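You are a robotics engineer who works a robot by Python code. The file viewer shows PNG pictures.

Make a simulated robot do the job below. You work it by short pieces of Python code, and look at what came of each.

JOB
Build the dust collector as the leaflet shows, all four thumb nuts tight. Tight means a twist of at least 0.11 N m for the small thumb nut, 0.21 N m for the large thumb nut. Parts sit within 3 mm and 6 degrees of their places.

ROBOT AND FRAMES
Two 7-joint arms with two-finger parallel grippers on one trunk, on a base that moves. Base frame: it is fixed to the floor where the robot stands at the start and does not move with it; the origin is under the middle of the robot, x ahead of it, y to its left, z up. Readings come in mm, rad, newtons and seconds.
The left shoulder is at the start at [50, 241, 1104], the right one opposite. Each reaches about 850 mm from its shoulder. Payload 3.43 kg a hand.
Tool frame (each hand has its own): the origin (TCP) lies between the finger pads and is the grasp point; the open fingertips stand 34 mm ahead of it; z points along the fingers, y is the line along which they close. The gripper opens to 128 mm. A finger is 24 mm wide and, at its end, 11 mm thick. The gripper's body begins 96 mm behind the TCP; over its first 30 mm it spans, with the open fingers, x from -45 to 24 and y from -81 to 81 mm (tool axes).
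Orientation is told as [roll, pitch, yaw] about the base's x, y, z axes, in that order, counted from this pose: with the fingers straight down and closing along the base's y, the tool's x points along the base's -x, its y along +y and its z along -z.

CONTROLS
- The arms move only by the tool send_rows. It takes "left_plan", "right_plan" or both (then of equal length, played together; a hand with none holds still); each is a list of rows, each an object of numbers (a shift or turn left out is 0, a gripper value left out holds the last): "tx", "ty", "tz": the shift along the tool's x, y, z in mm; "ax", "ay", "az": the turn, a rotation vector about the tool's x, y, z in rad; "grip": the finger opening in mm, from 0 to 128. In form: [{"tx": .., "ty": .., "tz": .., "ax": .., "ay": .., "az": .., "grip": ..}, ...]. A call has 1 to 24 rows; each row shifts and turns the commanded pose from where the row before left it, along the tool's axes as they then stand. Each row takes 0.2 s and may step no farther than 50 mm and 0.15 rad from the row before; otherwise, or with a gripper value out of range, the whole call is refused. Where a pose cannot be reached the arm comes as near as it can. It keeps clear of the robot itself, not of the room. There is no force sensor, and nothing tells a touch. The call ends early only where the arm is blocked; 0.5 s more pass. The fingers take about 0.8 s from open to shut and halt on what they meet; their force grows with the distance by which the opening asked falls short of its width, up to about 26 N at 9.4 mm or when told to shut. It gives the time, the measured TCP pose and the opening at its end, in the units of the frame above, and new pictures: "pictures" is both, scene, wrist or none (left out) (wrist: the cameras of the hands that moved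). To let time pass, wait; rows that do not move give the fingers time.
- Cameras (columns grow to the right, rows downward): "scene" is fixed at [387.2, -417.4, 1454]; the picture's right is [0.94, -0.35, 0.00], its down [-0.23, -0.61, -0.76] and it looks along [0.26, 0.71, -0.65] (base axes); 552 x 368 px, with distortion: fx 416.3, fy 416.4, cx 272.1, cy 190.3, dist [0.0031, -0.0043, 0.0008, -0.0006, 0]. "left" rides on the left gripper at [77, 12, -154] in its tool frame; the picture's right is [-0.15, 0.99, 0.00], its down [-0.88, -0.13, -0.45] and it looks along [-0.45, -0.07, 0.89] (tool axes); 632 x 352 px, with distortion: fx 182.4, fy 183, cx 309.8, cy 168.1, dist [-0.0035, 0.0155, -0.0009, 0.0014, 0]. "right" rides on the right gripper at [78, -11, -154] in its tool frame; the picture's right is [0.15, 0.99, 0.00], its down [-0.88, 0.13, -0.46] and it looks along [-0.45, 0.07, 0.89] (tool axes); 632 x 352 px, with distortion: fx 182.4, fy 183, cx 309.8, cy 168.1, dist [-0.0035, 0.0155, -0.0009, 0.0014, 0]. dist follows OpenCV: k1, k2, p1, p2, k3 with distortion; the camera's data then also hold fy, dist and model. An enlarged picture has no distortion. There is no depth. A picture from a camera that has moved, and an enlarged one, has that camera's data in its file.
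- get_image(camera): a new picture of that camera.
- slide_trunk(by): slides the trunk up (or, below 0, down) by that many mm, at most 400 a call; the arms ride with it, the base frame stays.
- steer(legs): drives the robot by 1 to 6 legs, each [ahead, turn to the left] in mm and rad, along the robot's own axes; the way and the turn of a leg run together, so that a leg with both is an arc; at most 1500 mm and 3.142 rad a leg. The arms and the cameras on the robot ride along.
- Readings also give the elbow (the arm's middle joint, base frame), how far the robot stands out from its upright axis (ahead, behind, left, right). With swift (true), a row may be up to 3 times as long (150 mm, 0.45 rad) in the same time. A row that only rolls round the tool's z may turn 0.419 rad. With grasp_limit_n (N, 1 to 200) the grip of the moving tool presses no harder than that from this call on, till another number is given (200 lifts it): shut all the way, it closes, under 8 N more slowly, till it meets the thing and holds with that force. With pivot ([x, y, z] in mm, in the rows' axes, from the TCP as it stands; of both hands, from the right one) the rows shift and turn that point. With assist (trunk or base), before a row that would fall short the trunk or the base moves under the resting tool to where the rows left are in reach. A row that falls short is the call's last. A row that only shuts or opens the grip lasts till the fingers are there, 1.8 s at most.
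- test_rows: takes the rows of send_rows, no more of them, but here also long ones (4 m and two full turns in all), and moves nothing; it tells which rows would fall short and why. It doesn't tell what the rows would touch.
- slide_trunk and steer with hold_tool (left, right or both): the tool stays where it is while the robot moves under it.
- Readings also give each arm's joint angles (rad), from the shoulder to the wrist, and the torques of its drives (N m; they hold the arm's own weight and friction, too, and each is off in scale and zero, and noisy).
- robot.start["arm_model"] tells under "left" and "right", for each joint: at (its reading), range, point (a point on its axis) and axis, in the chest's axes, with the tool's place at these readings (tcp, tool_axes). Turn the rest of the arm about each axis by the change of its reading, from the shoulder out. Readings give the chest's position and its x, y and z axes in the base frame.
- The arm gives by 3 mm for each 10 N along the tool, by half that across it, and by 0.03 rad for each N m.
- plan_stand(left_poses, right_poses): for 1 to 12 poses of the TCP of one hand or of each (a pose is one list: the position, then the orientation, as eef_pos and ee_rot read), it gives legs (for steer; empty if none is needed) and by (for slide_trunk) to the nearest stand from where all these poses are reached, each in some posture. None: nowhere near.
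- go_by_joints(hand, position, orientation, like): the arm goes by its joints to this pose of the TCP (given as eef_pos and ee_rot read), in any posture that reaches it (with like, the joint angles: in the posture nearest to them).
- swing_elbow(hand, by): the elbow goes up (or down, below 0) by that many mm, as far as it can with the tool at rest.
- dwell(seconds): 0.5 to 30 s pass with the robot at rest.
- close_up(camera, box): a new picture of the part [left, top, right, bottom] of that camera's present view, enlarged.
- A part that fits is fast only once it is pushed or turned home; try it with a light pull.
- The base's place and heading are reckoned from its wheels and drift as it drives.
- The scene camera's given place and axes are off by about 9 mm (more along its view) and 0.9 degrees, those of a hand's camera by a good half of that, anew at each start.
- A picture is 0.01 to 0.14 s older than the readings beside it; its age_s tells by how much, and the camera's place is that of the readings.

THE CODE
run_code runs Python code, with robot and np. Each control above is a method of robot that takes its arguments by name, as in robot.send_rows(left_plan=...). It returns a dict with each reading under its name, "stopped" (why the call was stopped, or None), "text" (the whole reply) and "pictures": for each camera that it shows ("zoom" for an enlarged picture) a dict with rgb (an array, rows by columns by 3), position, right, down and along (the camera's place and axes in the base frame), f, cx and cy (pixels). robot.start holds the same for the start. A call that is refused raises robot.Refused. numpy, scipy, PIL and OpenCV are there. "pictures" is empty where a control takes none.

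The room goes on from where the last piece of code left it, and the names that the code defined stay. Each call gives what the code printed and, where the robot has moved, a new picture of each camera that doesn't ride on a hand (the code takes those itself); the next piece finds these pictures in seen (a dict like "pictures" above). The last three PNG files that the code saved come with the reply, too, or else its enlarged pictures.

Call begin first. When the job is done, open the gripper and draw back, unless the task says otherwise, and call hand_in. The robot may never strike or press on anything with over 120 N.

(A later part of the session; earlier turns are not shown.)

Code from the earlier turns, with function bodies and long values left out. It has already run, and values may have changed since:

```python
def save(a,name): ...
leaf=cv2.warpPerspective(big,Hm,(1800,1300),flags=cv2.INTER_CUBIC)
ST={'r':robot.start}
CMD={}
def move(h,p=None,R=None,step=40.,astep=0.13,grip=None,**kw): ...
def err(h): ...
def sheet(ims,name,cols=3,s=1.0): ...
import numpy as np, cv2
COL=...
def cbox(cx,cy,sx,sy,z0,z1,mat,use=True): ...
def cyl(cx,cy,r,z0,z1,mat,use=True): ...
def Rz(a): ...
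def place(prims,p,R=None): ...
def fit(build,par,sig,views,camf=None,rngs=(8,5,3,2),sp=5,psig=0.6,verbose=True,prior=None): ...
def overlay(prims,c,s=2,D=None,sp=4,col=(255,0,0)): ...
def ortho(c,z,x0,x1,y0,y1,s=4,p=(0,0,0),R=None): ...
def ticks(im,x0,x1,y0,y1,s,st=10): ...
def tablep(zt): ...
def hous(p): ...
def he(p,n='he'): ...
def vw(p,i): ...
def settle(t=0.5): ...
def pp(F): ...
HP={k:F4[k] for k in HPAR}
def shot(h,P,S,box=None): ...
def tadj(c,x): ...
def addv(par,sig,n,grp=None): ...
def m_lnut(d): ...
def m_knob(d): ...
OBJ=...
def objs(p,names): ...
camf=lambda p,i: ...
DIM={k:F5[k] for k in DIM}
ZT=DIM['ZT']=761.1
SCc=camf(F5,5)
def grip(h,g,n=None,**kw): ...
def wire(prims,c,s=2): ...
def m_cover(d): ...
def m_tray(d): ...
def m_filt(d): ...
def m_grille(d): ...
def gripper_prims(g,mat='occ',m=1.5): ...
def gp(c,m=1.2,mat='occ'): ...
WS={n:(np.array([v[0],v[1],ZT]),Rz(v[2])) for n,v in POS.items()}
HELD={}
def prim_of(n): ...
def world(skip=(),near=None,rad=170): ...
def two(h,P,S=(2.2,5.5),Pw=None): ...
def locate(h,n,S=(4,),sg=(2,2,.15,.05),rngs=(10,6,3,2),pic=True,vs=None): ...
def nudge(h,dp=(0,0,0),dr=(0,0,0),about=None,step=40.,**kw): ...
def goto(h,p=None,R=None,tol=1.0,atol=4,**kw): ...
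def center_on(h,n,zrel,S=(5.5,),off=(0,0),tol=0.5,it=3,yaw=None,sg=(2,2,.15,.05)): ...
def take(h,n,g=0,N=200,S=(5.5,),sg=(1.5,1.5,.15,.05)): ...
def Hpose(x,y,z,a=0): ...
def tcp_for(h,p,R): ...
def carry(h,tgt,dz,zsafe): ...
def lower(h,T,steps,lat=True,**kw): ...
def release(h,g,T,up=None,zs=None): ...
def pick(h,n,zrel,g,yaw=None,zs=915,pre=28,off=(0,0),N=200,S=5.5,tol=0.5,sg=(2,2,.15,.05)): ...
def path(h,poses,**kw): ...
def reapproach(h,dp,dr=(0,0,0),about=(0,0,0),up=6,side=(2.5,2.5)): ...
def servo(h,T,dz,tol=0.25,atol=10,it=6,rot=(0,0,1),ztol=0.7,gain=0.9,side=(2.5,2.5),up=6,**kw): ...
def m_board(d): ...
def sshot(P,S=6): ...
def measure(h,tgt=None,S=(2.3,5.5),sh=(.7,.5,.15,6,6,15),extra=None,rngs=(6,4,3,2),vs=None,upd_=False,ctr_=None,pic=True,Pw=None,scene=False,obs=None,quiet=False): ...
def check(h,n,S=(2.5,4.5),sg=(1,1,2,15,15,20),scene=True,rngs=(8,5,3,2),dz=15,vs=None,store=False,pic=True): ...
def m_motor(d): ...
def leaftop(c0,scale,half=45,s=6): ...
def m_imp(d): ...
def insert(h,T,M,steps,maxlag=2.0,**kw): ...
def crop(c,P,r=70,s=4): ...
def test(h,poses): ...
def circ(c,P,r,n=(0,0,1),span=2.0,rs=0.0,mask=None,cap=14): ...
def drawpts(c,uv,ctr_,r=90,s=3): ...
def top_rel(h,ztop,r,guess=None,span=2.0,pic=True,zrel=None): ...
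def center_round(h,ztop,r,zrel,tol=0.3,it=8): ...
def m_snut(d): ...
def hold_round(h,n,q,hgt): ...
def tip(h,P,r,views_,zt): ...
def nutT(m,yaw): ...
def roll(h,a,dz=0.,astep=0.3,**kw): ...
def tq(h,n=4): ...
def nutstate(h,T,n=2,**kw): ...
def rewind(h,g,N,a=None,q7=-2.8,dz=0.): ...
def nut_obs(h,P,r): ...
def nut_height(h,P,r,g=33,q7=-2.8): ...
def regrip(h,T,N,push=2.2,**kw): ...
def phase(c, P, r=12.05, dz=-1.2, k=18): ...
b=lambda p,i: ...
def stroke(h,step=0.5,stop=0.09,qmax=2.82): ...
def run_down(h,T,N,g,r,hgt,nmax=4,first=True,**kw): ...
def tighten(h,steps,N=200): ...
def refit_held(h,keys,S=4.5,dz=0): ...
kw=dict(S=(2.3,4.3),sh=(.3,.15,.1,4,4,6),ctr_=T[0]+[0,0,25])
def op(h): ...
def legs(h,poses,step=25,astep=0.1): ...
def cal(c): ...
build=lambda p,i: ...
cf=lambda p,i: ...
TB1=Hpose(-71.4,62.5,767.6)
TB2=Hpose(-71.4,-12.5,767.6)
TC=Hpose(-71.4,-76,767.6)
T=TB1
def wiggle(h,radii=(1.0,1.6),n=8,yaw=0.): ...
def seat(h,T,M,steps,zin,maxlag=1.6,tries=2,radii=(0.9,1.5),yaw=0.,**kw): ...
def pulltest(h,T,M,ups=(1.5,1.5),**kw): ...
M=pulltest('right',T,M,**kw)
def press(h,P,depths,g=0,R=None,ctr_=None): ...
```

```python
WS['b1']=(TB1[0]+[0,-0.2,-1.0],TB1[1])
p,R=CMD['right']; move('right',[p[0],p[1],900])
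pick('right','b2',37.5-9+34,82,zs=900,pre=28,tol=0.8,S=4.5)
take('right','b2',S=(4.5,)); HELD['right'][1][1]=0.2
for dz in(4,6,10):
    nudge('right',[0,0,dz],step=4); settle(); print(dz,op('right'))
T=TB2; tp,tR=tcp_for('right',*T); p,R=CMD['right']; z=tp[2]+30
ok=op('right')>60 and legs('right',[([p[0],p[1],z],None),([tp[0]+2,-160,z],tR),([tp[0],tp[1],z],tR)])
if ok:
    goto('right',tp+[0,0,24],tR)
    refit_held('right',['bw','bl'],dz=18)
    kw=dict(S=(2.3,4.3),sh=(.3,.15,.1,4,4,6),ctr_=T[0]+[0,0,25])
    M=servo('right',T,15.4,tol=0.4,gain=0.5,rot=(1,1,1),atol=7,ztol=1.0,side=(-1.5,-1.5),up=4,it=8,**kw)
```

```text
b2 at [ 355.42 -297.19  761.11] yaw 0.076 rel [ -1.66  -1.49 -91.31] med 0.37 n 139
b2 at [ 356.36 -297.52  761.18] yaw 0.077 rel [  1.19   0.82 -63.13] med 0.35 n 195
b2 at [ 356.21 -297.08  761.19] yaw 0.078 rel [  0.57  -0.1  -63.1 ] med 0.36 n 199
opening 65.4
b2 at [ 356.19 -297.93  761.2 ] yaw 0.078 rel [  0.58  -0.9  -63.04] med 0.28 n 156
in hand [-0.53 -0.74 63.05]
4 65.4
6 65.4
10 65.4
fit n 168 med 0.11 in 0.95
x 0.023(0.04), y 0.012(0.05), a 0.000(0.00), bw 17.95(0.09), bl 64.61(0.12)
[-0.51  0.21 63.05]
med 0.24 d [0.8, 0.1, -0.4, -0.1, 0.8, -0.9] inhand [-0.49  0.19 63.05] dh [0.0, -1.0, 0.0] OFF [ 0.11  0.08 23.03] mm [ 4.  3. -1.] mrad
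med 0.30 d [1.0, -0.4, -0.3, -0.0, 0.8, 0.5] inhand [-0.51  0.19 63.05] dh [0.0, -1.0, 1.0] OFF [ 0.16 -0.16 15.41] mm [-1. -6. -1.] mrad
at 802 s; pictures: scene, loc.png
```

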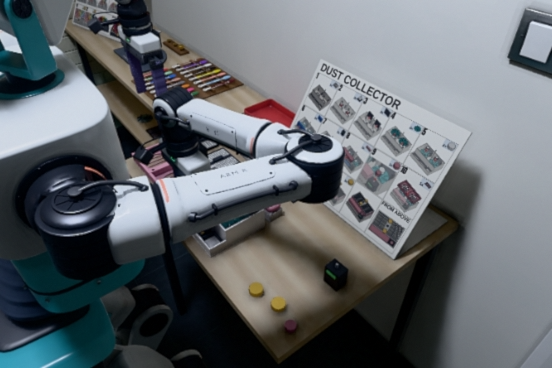

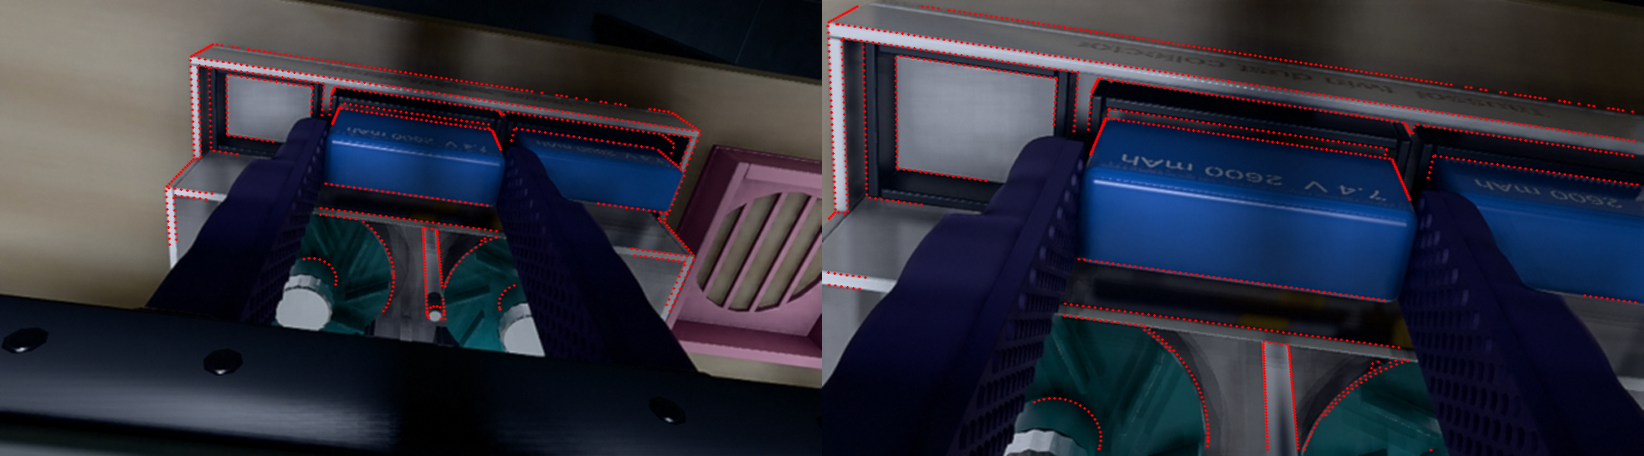

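```python
M=seat('right',T,M,[2.8,2,2.2],12,**kw)
if M['e'][2]<10.5:
    release('right',74,(T[0]+[0,0,4],T[1]),22); settle()
    vs=check('right','b2',S=(2.3,4.3),sg=(.5,.5,5,20,20,8),dz=25,scene=False,rngs=(12,8,5,3,2),store=True); print(WS['b2'][0]-T[0])
```

```text
cmd 12.61 lag 0.40 off [ 0.23 -0.18 13.01] [-0. -7. -2.] med 0.31 65.4
cmd 10.61 lag 0.23 off [ 0.02 -0.28 10.84] [-2. -7. -2.] med 0.32 65.4
cmd 8.41 lag 1.04 off [ 0.01 -0.28  9.45] [-2. -0. -1.] med 0.29 65.4
b2 off [-0.05 -0.2   5.3  -7.13 -1.84 -0.39] sd [0.25 0.12 0.37 4.49 8.97 3.29] med 0.29
[-0.05 -0.2   9.3 ]
at 807 s; pictures: scene, loc.png
```

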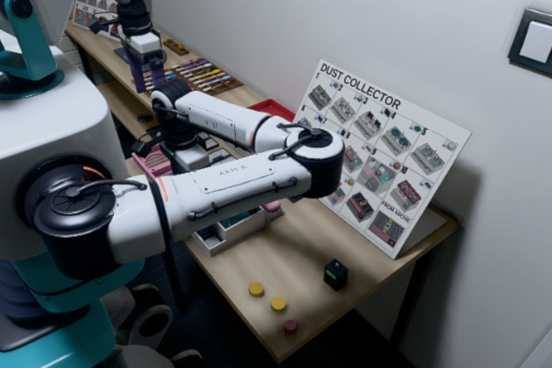

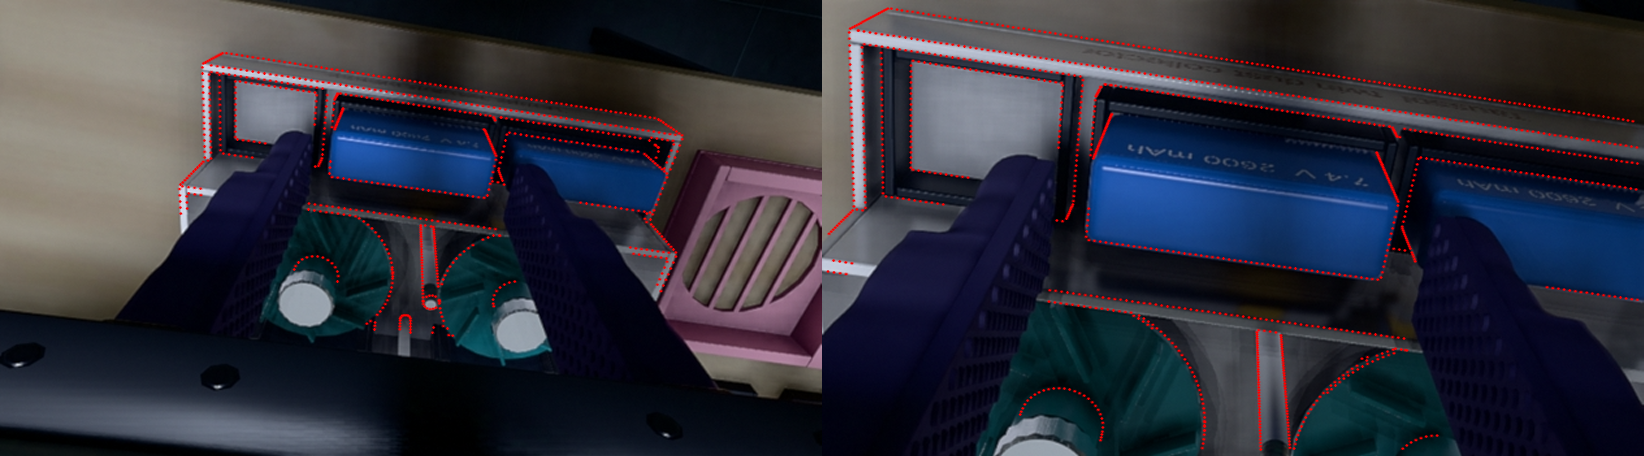

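```python
WS.pop('b2')
press('right',T[0]+[0,0,9.3+37.3],(3,3,3,3,3,2,2,1.5))
WS['b2']=(T[0]+[0,0,-1.0],T[1])
grip('right',60); nudge('right',[0,0,15]); settle(); vs=check('right','b2',S=(2.3,4.3),sg=(.4,.4,2,8,8,6),dz=25,scene=False)
```

```text
tip cmd 812.95 true 813.91 lag 0.97 xy [-0.32  0.12] [9.62, 0.61, 4.04, -0.18]
tip cmd 809.95 true 810.86 lag 0.91 xy [-0.3   0.08] [9.56, 1.07, 4.33, 0.09]
tip cmd 806.95 true 809.61 lag 2.66 xy [-0.25  0.3 ] [9.27, 1.02, 3.77, -0.09]
tip cmd 803.95 true 808.13 lag 4.18 xy [-0.33  0.19] [8.5, 1.04, 2.54, -0.39]
tip cmd 800.95 true 804.55 lag 3.60 xy [-0.34  0.15] [8.57, 1.15, 3.09, -0.06]
tip cmd 798.95 true 803.94 lag 5.00 xy [-0.29 -0.36] [7.63, 0.96, 2.2, -0.51]
tip cmd 796.95 true 803.89 lag 6.94 xy [-0.29 -0.36] [7.06, 0.98, 1.12, -0.78]
tip cmd 795.45 true 803.85 lag 8.40 xy [-0.16 -0.48] [6.17, 1.61, 0.0, -1.06]
b2 off [ 0.   -0.11  0.19  1.44 -1.24  0.51] sd [0.21 0.16 0.45 5.31 6.6  3.51] med 0.23
at 822 s; pictures: scene, loc.png
```

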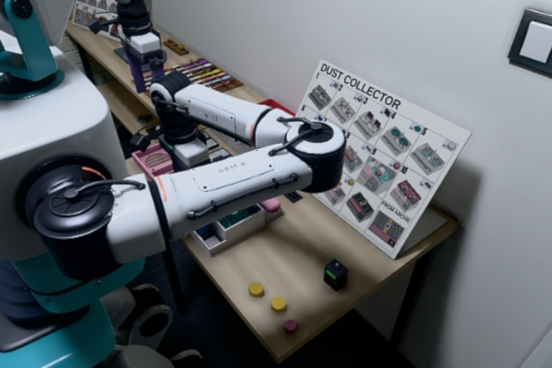

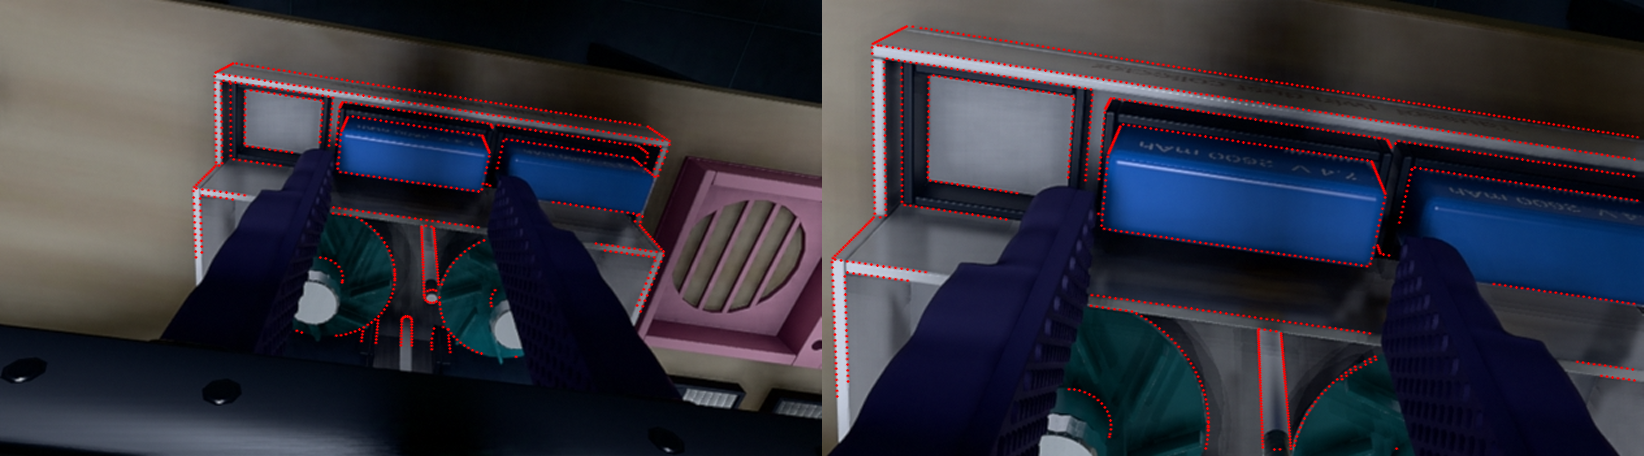

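```python
p,R=CMD['right']; move('right',[p[0],p[1],900])
def m_ctl(d): return [cbox(0,0,d['cw'],d['cl'],0,d['ch'],'dark'),cyl(0,0,d['cr'],d['ch'],d['cz'],'steel',False)]
OBJ['ct']=(m_ctl,)
pick('right','ct',71.8,56,zs=900,pre=28,tol=0.8,S=4.5)
take('right','ct',S=(4.5,)); HELD['right'][1][1]=0.2
for dz in(4,6,10):
    nudge('right',[0,0,dz],step=4); settle(); print(dz,op('right'))
save(refit_held('right',['cw','cl'],dz=25),'s.png')
T=TC; tp,tR=tcp_for('right',*T); p,R=CMD['right']; z=tp[2]+30
ok=op('right')>30 and legs('right',[([p[0],p[1],z],None),([tp[0]-1,-160,z],tR),([tp[0]-1,tp[1],z],tR)])
if ok:
    goto('right',tp+[-0.5,0,26],tR)
    kw=dict(S=(2.3,4.3),sh=(.2,.15,.1,4,4,6),ctr_=T[0]+[0,0,35])
    M=measure('right',T,**kw)
```

```text
ct at [ 430.84 -302.71  761.13] yaw 0.056 rel [  -1.48   -0.18 -100.38] med 0.26 n 138
ct at [ 430.48 -301.58  761.22] yaw 0.059 rel [ -0.68  -0.61 -70.69] med 0.16 n 189
ct at [ 430.12 -302.21  761.25] yaw 0.060 rel [  0.74  -0.24 -72.1 ] med 0.24 n 183
opening 37.3
ct at [ 429.94 -301.42  761.21] yaw 0.066 rel [  0.58   0.46 -72.23] med 0.21 n 140
in hand [-0.47  0.16 72.24]
4 37.3
6 37.3
10 0.0
fit n 17 med 0.44 in 0.65
x -0.57(0.42), y -0.26(0.37), a -0.002(0.01), cw 27.89(0.82), cl 37.14(0.73)
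[-1.04 -0.06 72.24]
at 835 s; pictures: scene, loc.png, s.png
```

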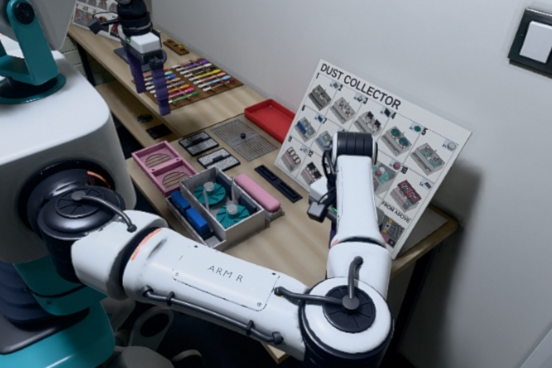

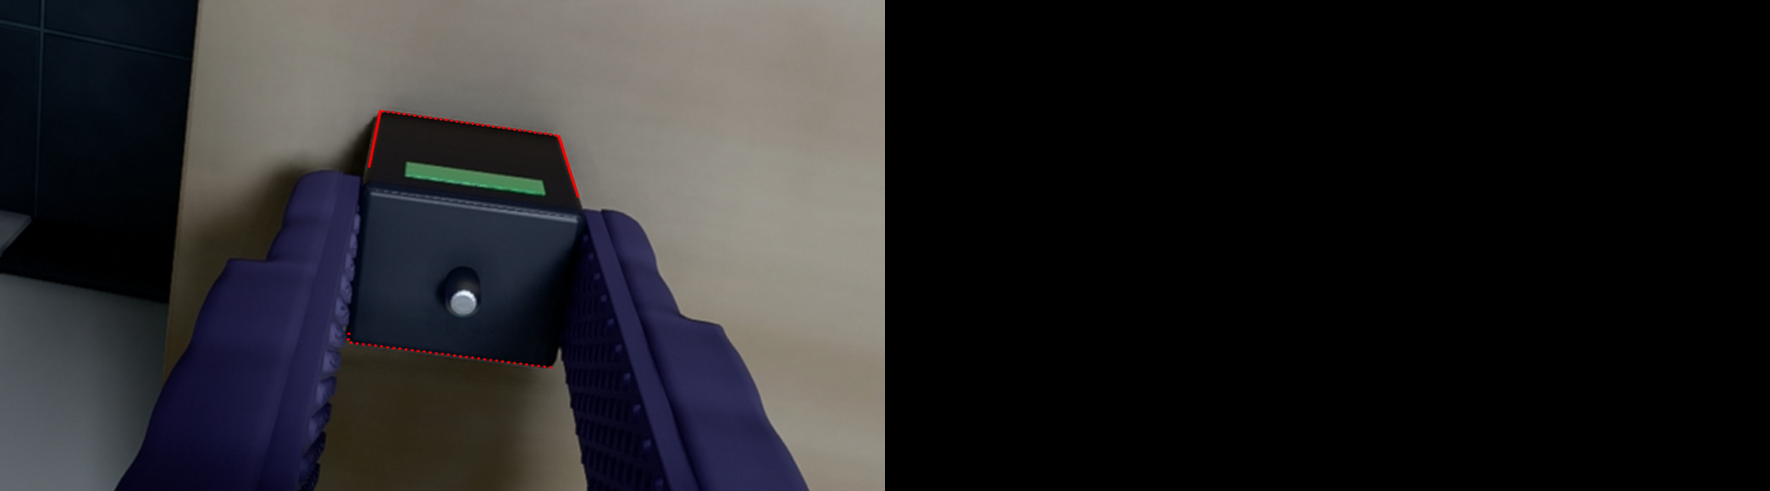

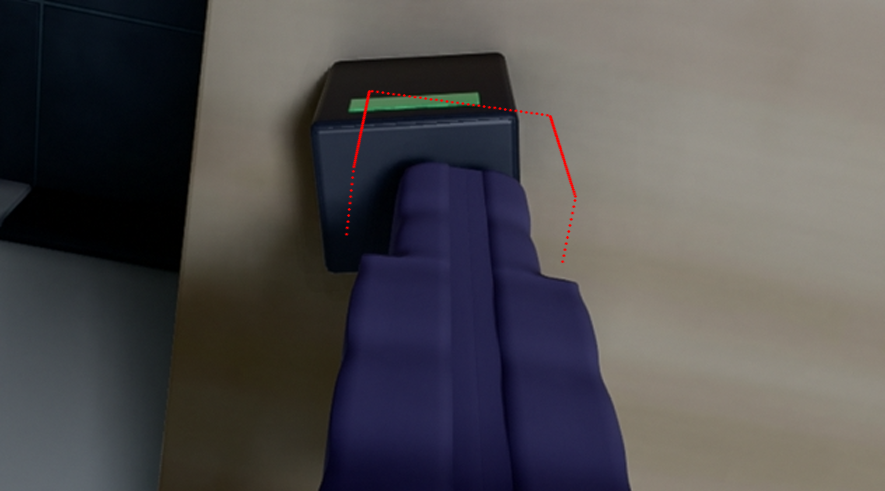

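```python
print(ST['r']['right_joint torques'],CMD['right'][0],err('right'))
HELD.pop('right'); DIM.update(cw=28.47,cl=36.61)
nudge('right',[0,0,35],step=10); grip('right',70); settle()
p=WS['ct'][0]; c=shot('right',p+[0,0,30],4)
save(ticks(ortho(c,ZT+49,390,470,-345,-265,8),390,470,-345,-265,8),'s.png')
```

```text
[9.49, 1.63, 5.12, -0.22, 0.01, 0.03, 0.02] [ 428.67 -302.79  853.43] [ 0.22  0.19  1.07  2.3  -0.82  3.05]
at 837 s; pictures: scene, s.png
```

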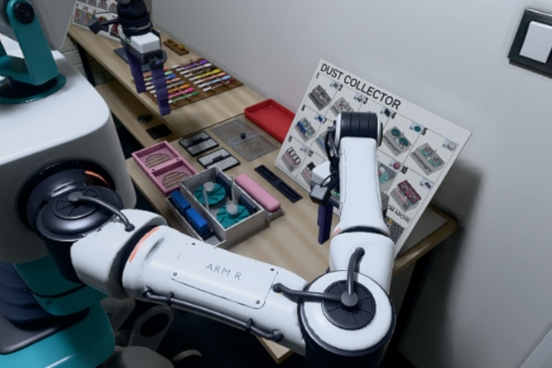

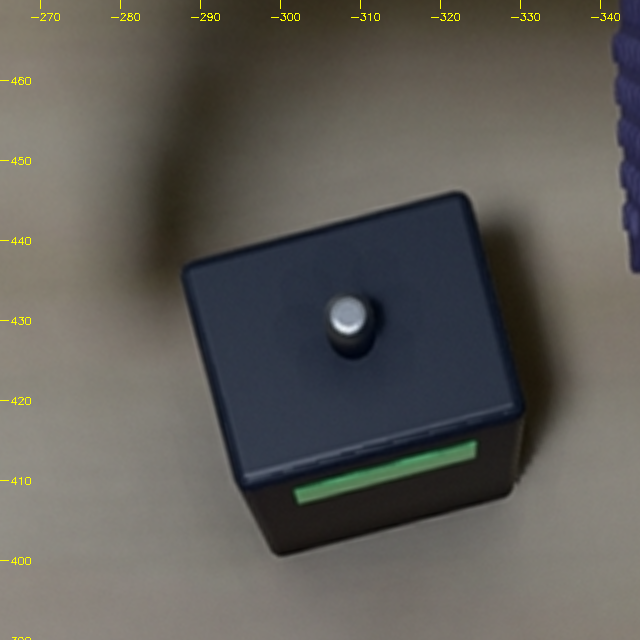

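```python
WS['ct']=(np.array([428.,-308.8,ZT]),Rz(0.27))
pick('right','ct',63.3,56,zs=885,pre=22,tol=0.8,S=4.5)
take('right','ct',S=(4.5,)); HELD['right'][1][1]=0.2
nudge('right',[0,0,5],step=3); settle(); print(op('right'))
T=TC; tp,tR=tcp_for('right',*T); p,R=CMD['right']; z=tp[2]+28
ok=op('right')>30 and legs('right',[([380,-200,p[2]],tR),([tp[0]-1,-125,p[2]],tR)],step=20)
if ok:
    settle(); save(refit_held('right',['cw','cl'],dz=25),'s.png')
    ok=legs('right',[([tp[0]-1,-125,z],tR),([tp[0]-1,tp[1],z],tR)],step=12)
if ok:
    goto('right',tp+[-0.5,0,26],tR)
    kw=dict(S=(2.3,4.3),sh=(.2,.15,.1,4,4,6),ctr_=T[0]+[0,0,35])
    M=measure('right',T,**kw)
```

```text
ct at [ 426.92 -308.35  761.18] yaw 0.270 rel [ -1.18   0.15 -86.49] med 0.24 n 135
ct at [ 426.6  -308.86  761.22] yaw 0.263 rel [  0.34  -0.87 -61.88] med 0.23 n 197
ct at [ 427.65 -309.3   761.14] yaw 0.261 rel [ -0.52  -0.33 -62.65] med 0.11 n 201
opening 37.0
ct at [ 427.44 -308.89  761.12] yaw 0.265 rel [ -0.73   0.01 -62.62] med 0.07 n 132
in hand [ 0.46  0.33 62.62]
37.0
fit n 182 med 0.17 in 0.94
x 0.167(0.04), y 0.041(0.05), a -0.007(0.00), cw 28.71(0.07), cl 36.45(0.09)
[ 0.63  0.24 62.62]
med 0.25 d [0.4, -0.6, -0.2, -0.0, 0.8, -0.7] inhand [ 0.42  0.3  62.62] dh [1.0, -4.0, 2.0] OFF [ 0.73 -0.36 27.07] mm [ 2. -3.  1.] mrad
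at 852 s; pictures: scene, s.png, loc.png
```

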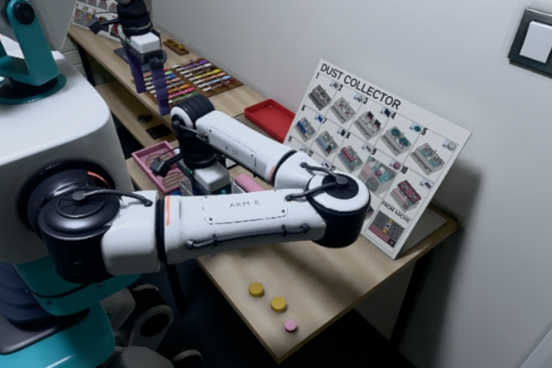

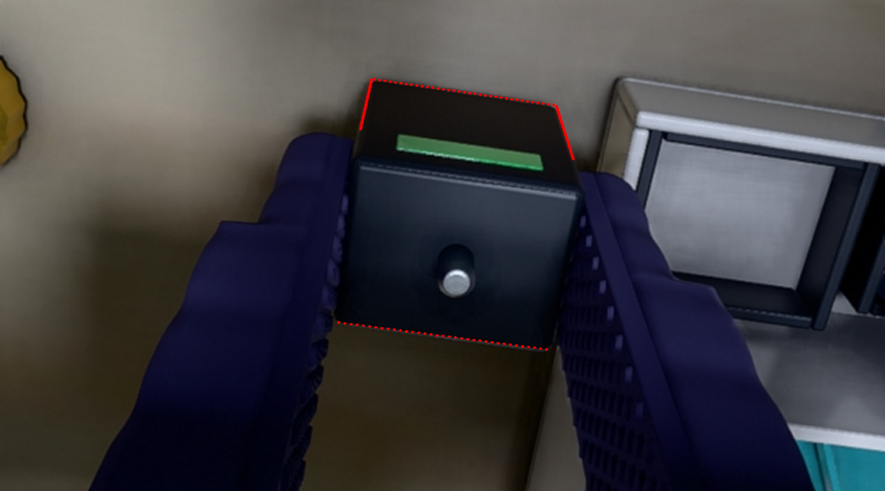

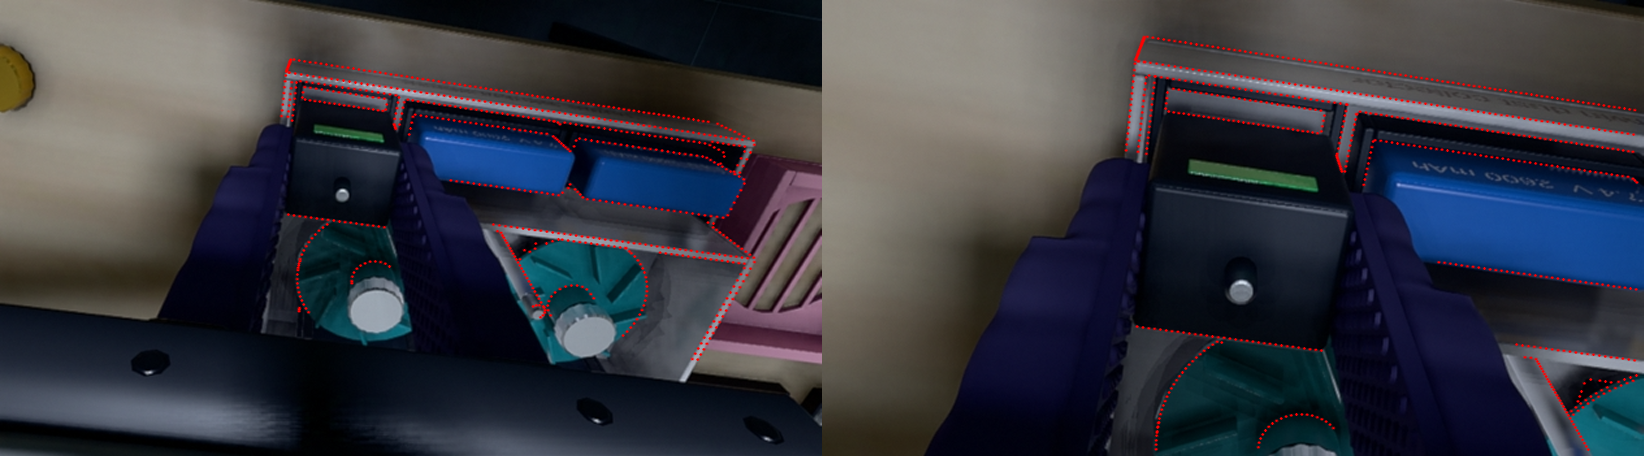

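```python
M=servo('right',T,15.4,tol=0.35,gain=0.55,rot=(1,1,1),atol=8,ztol=1.0,side=(-1.5,-1.5),up=4,it=8,M=M,**kw)
if np.abs(M['e'][:2]).max()<0.6: M=seat('right',T,M,[2.8,2,M['e'][2]-4.8-8.6],12,**kw)
```

```text
med 0.31 d [1.2, 0.4, -0.9, -0.3, 0.5, -0.5] inhand [ 0.4   0.24 62.63] dh [-0.0, -6.0, 3.0] OFF [ 0.28 -0.88 14.36] mm [ 4. -5. -1.] mrad
med 0.31 d [1.0, -1.2, -0.4, -0.5, 0.4, -0.1] inhand [ 0.36  0.26 62.63] dh [-0.0, -6.0, 3.0] OFF [-0.38 -0.7  15.65] mm [ 3. -4. -1.] mrad
med 0.32 d [1.8, 0.2, 0.4, -1.1, 0.5, -0.0] inhand [ 0.39  0.32 62.55] dh [1.0, 12.0, 3.0] OFF [-0.02 -0.2  16.  ] mm [ 1. 13. -1.] mrad
med 0.33 d [0.1, 0.3, -0.4, -1.1, -0.0, -0.3] inhand [ 0.45  0.06 62.61] dh [-3.0, -5.0, -0.0] OFF [-0.36  0.59 15.18] mm [  7. -17.   2.] mrad
med 0.31 d [0.6, 0.5, -0.4, -1.2, 1.2, -1.3] inhand [ 0.4   0.19 62.62] dh [-0.0, -6.0, 1.0] OFF [-0.01  0.6  15.08] mm [-3. -0.  0.] mrad
med 0.29 d [1.2, -0.6, -0.1, -0.4, 1.3, 1.0] inhand [ 0.39  0.26 62.62] dh [-0.0, -4.0, 3.0] OFF [ 0.78 -0.04 16.25] mm [-5.  2. -2.] mrad
med 0.34 d [0.9, -0.5, 0.2, -0.6, 0.7, 1.4] inhand [ 0.65  0.24 62.63] dh [-1.0, -0.0, 1.0] OFF [-0.83 -0.23 14.18] mm [-3.  5.  1.] mrad
med 0.30 d [0.9, -0.1, -0.3, -0.7, 1.0, 0.8] inhand [ 0.41  0.26 62.63] dh [0.0, -5.0, 3.0] OFF [ 0.36 -0.41 15.66] mm [-4.  0. -1.] mrad
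cmd 12.86 lag 0.01 off [-0.73  0.12 12.87] [-4.  5.  2.] med 0.33 37.0
cmd 10.86 lag -0.35 off [-0.05 -0.28 10.51] [-2.  5.  1.] med 0.31 37.0
cmd 8.60 lag -0.28 off [-0.06 -0.21  8.32] [-2.  4.  1.] med 0.36 37.0
at 874 s; pictures: scene, loc.png
```

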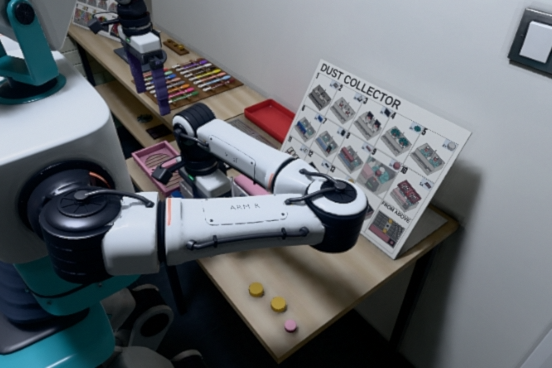

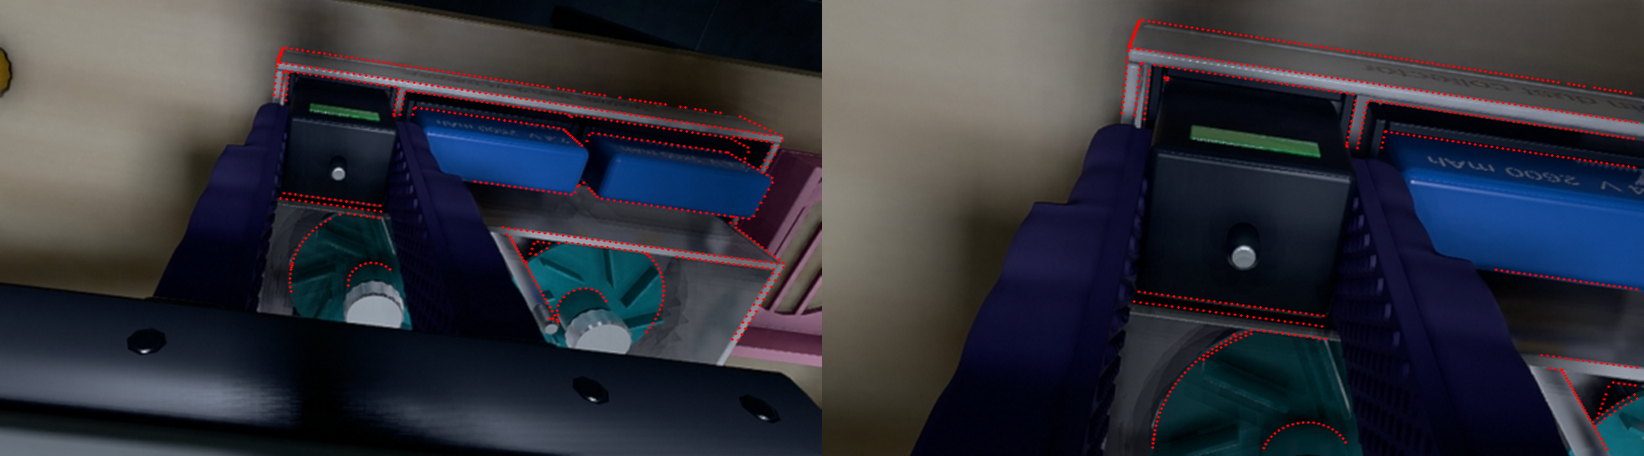

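```python
grip('right',41); settle(); release('right',48,(T[0]+[0,0,-0.5],T[1]),34); settle()
vs=check('right','ct',S=(2.3,4.3),sg=(.4,.4,5,10,10,8),dz=40,scene=False,rngs=(14,8,5,3,2),store=True); print(WS['ct'][0]-T[0])
```

```text
ct off [-0.27 -0.06  2.22  3.74 -6.75 -1.69] sd [0.32 0.2  0.67 5.42 7.43 5.5 ] med 0.31
[-0.27 -0.06  1.72]
at 878 s; pictures: scene, loc.png
```

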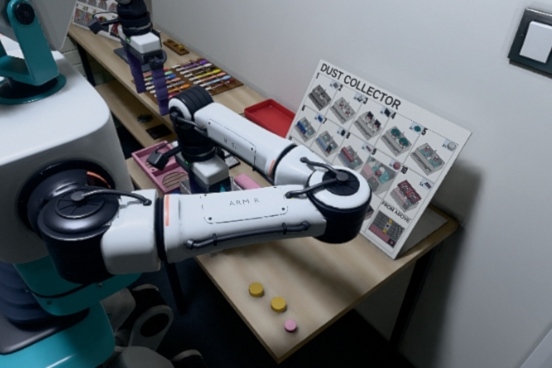

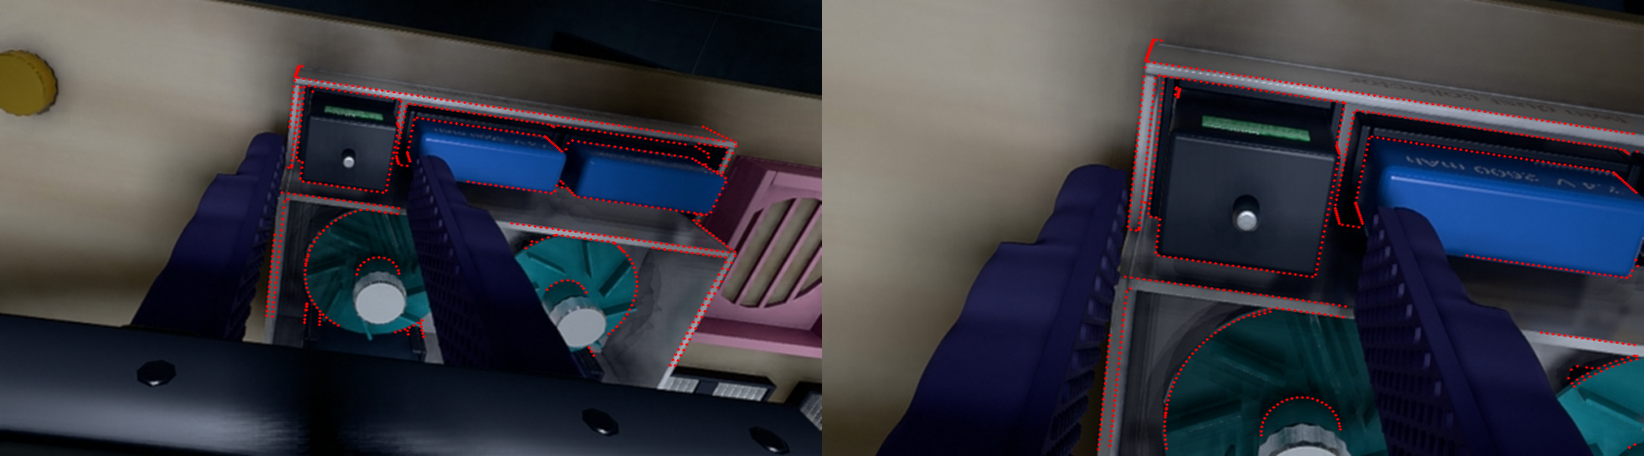

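```python
WS['ct']=(T[0]+[0,0,0],T[1])
grip('right',13)
press('right',T[0]+[0,0,51],(2,2,2,2,2,2,1.5),g=13)
grip('right',48); nudge('right',[0,0,12]); settle()
vs=check('right','ct',S=(2.3,4.3),sg=(.4,.4,5,10,10,8),dz=40,scene=False,rngs=(14,8,5,3,2))
```

```text
tip cmd 817.61 true 817.51 lag -0.10 xy [-1.25 -0.17] [9.65, 1.02, 4.26, -0.09]
tip cmd 815.61 true 816.06 lag 0.45 xy [-1.25  0.  ] [9.14, 1.37, 3.56, 0.23]
tip cmd 813.61 true 816.16 lag 2.55 xy [-1.53 -0.38] [8.15, 2.0, 1.96, -0.52]
tip cmd 811.61 true 816.17 lag 4.56 xy [-1.53 -0.21] [7.34, 1.98, 1.19, -0.91]
tip cmd 809.61 true 816.15 lag 6.54 xy [-1.57 -0.19] [6.42, 1.52, 0.14, -1.14]
tip cmd 807.61 true 816.14 lag 8.53 xy [-1.57 -0.11] [5.37, 1.48, -0.83, -1.44]
tip cmd 806.11 true 816.14 lag 10.03 xy [-1.56 -0.1 ] [4.91, 1.64, -1.31, -1.77]
ct off [-0.3  -0.06  1.4  -2.58 -6.89 -2.03] sd [0.33 0.2  0.79 5.53 7.72 5.44] med 0.30
at 892 s; pictures: scene, loc.png
```

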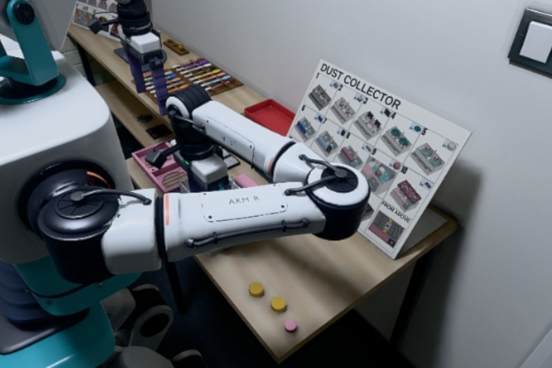

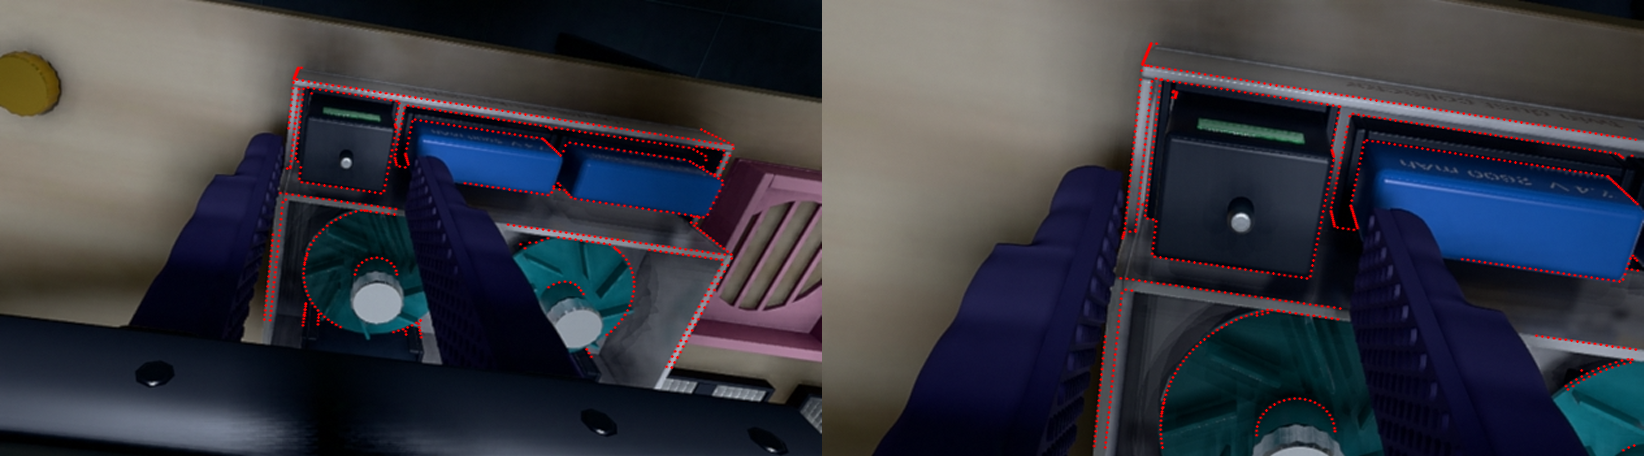

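```python
WS['ct']=(T[0]+[0,0,-0.4],T[1])
p,R=CMD['right']; move('right',[p[0],p[1],905])
sheet([cv2.resize(leaf[y:y+270,x:x+340],None,fx=2.7,fy=2.7,interpolation=cv2.INTER_CUBIC) for x,y in[(720,600),(1405,605),(1058,940),(1402,960)]],'s.png',2)
```

```text
at 892 s; pictures: scene, s.png
```

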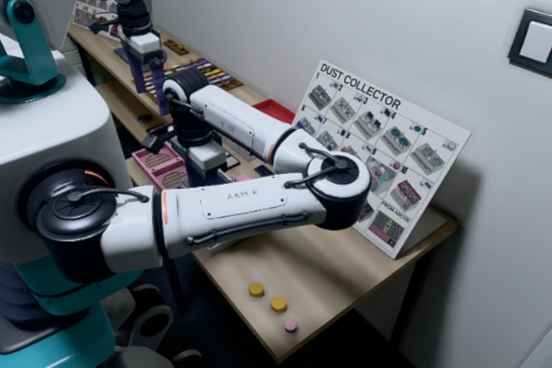

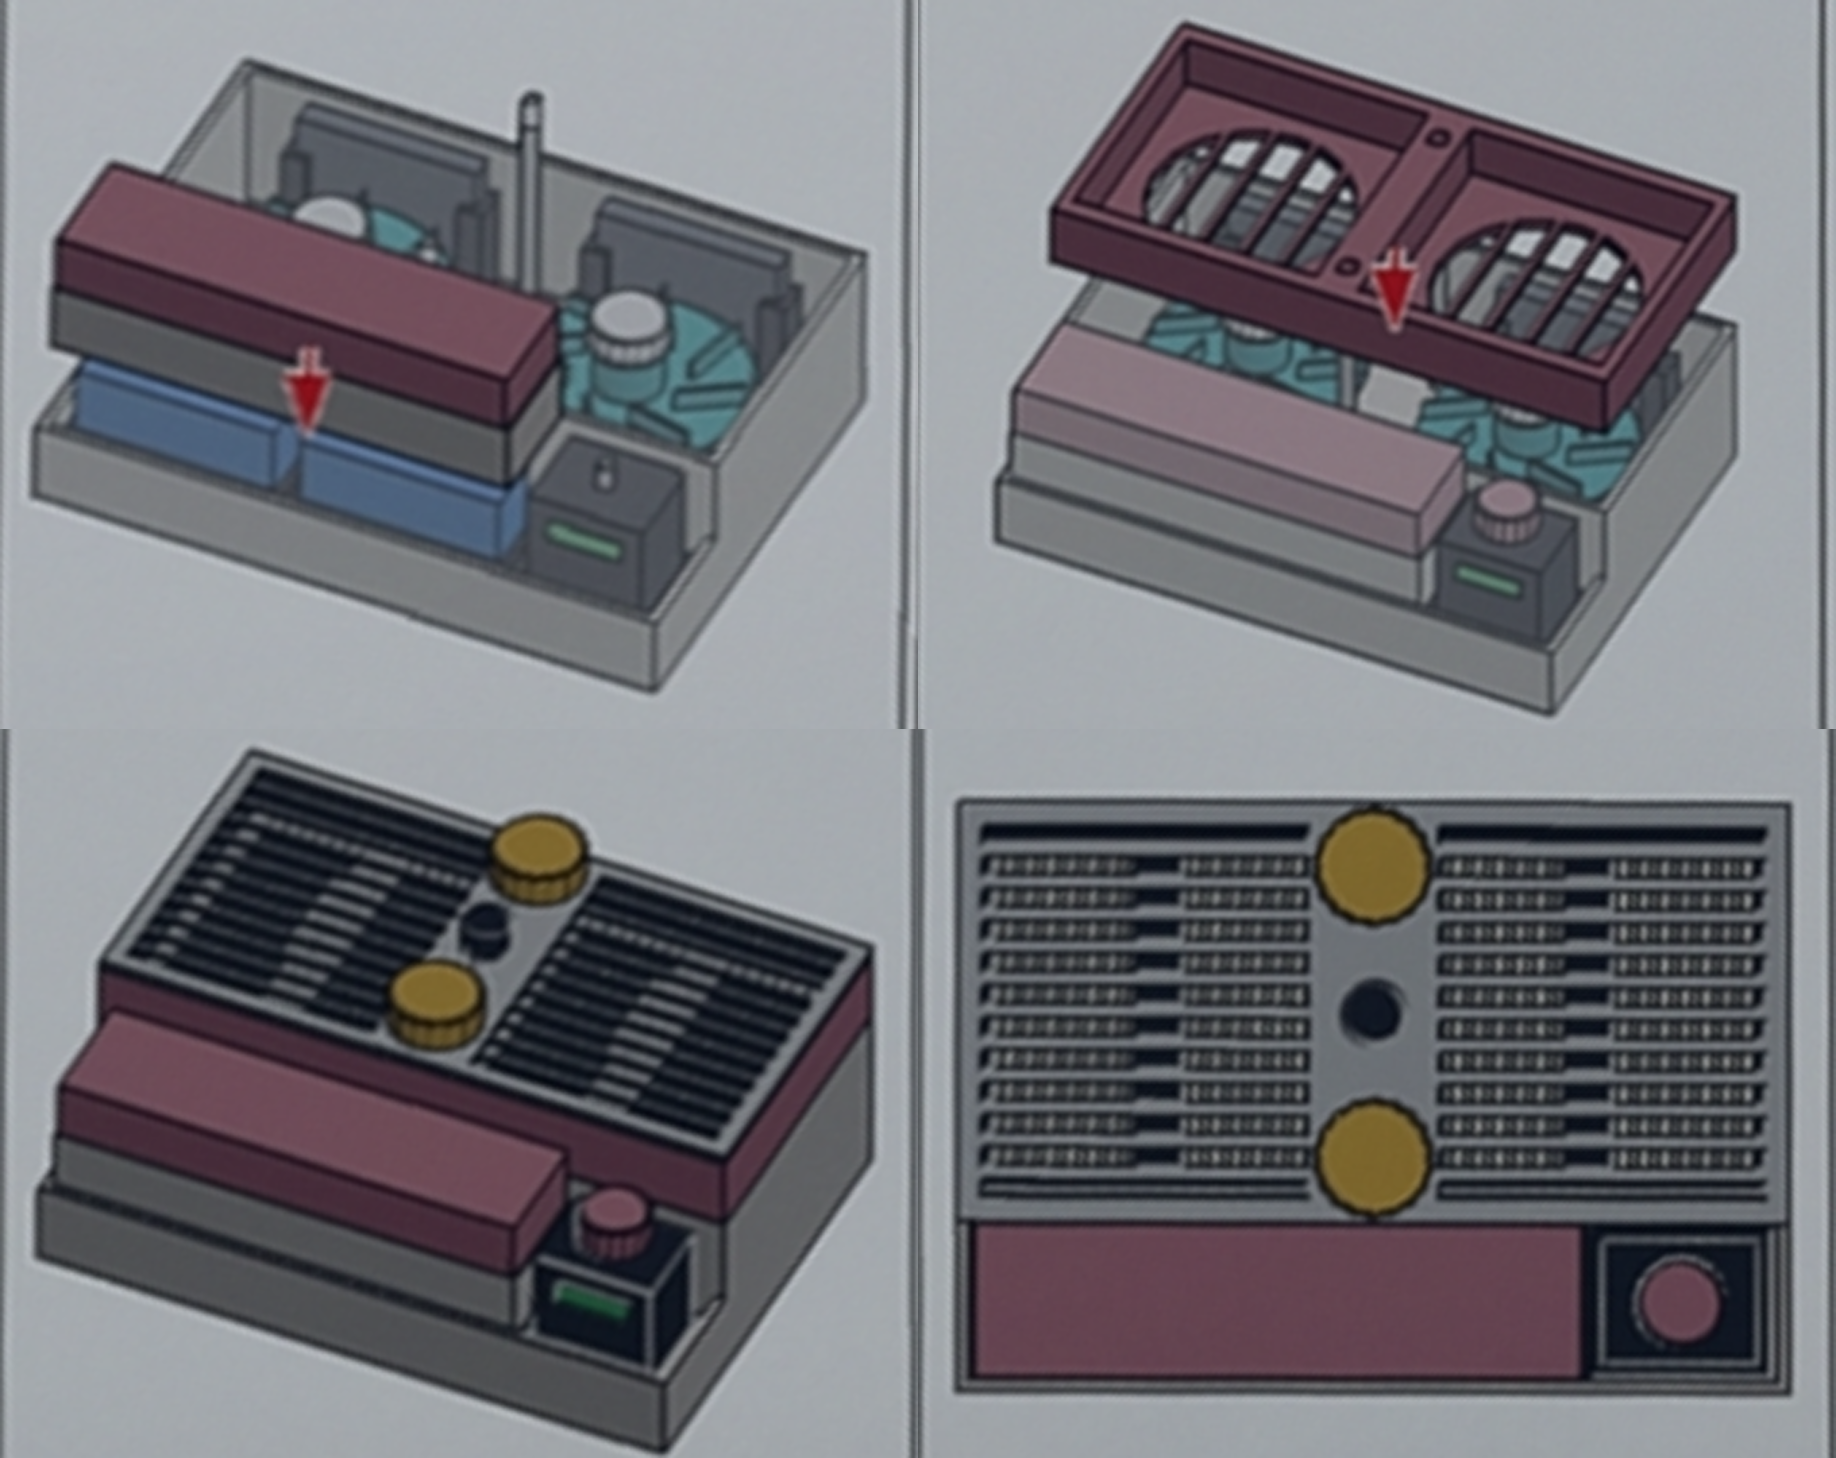

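```python
COL['cush']=(190,110,145)
UO=[(1,0,0),(0,1,0),(0,0,1),(.87,0,.5),(.5,0,.87),(0,.87,.5),(0,.5,.87),(.71,.71,0),(.58,.58,.58),(.26,0,.97),(0,.26,.97)]
def rbox(sx,sy,z0,z1,r,mat,use=True): return [cbox(0,0,sx-2*r*(1-u[0]),sy-2*r*(1-u[1]),z0+r*(1-u[2]),z1-r*(1-u[2]),mat,use) for u in UO]
def m_cover(d): return [cbox(0,0,d['Cw'],d['Cl'],0,d['Ca'],'alu')]+rbox(d['Cw2'],d['Cl2'],d['Ca'],d['Ch'],d['Cr'],'cush')
OBJ['cv']=(m_cover,); DIM.update(Cw=38.3,Cl=152,Ca=23,Cw2=37.5,Cl2=150.5,Ch=42,Cr=7)
p=WS['cv'][0]; CV=[]
for pp_,yw in (([470,-10,900],0),([445,-60,900],-1.57),([450,-10,900],-3.1),([445,30,900],1.2)):
    goto('right',pp_,[0,0,yw],grip=110,astep=0.14); CV.append(shot('right',p+[0,0,25],2.6))
V=CV+[SCc]; par=dict(DIM); par.update(x=p[0],y=p[1],a=0.039); sig=dict(x=1,y=1,a=.02,Cw=1,Cl=1,Ca=2,Cw2=1,Cl2=1,Ch=2,Cr=2); addv(par,sig,4)
Wd=world(skip=('cv',),near=p,rad=170)
build=lambda q,i: place(m_cover(q),(q['x'],q['y'],ZT),Rz(q['a']))+(Wd+gp(V[i]) if i<4 else hous(HP)+tablep(ZT))
cf=lambda q,i:tadj(V[i],vw(q,i)) if i<4 else V[i]
Fq=fit(build,par,sig,V,cf,rngs=(8,5,3,2),sp=4); pp(Fq)
sheet([overlay(build(Fq,i),cf(Fq,i),1.3) for i in(0,1,2)]+[overlay(build(Fq,4),SCc,1.5)[640:1110,780:1400]],'s.png',2)
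```

```text
fit n 4642 med 0.26 in 0.9
x 444.54(0.05), y -8.54(0.12), a 0.038(0.00), Cw 37.31(0.29), Cl 151.86(0.42), Ca 21.83(0.22), Cw2 37.30(0.10), Cl2 150.48(0.31), Ch 40.25(0.19), Cr 5.84(0.27)
at 907 s; pictures: scene, s.png
```

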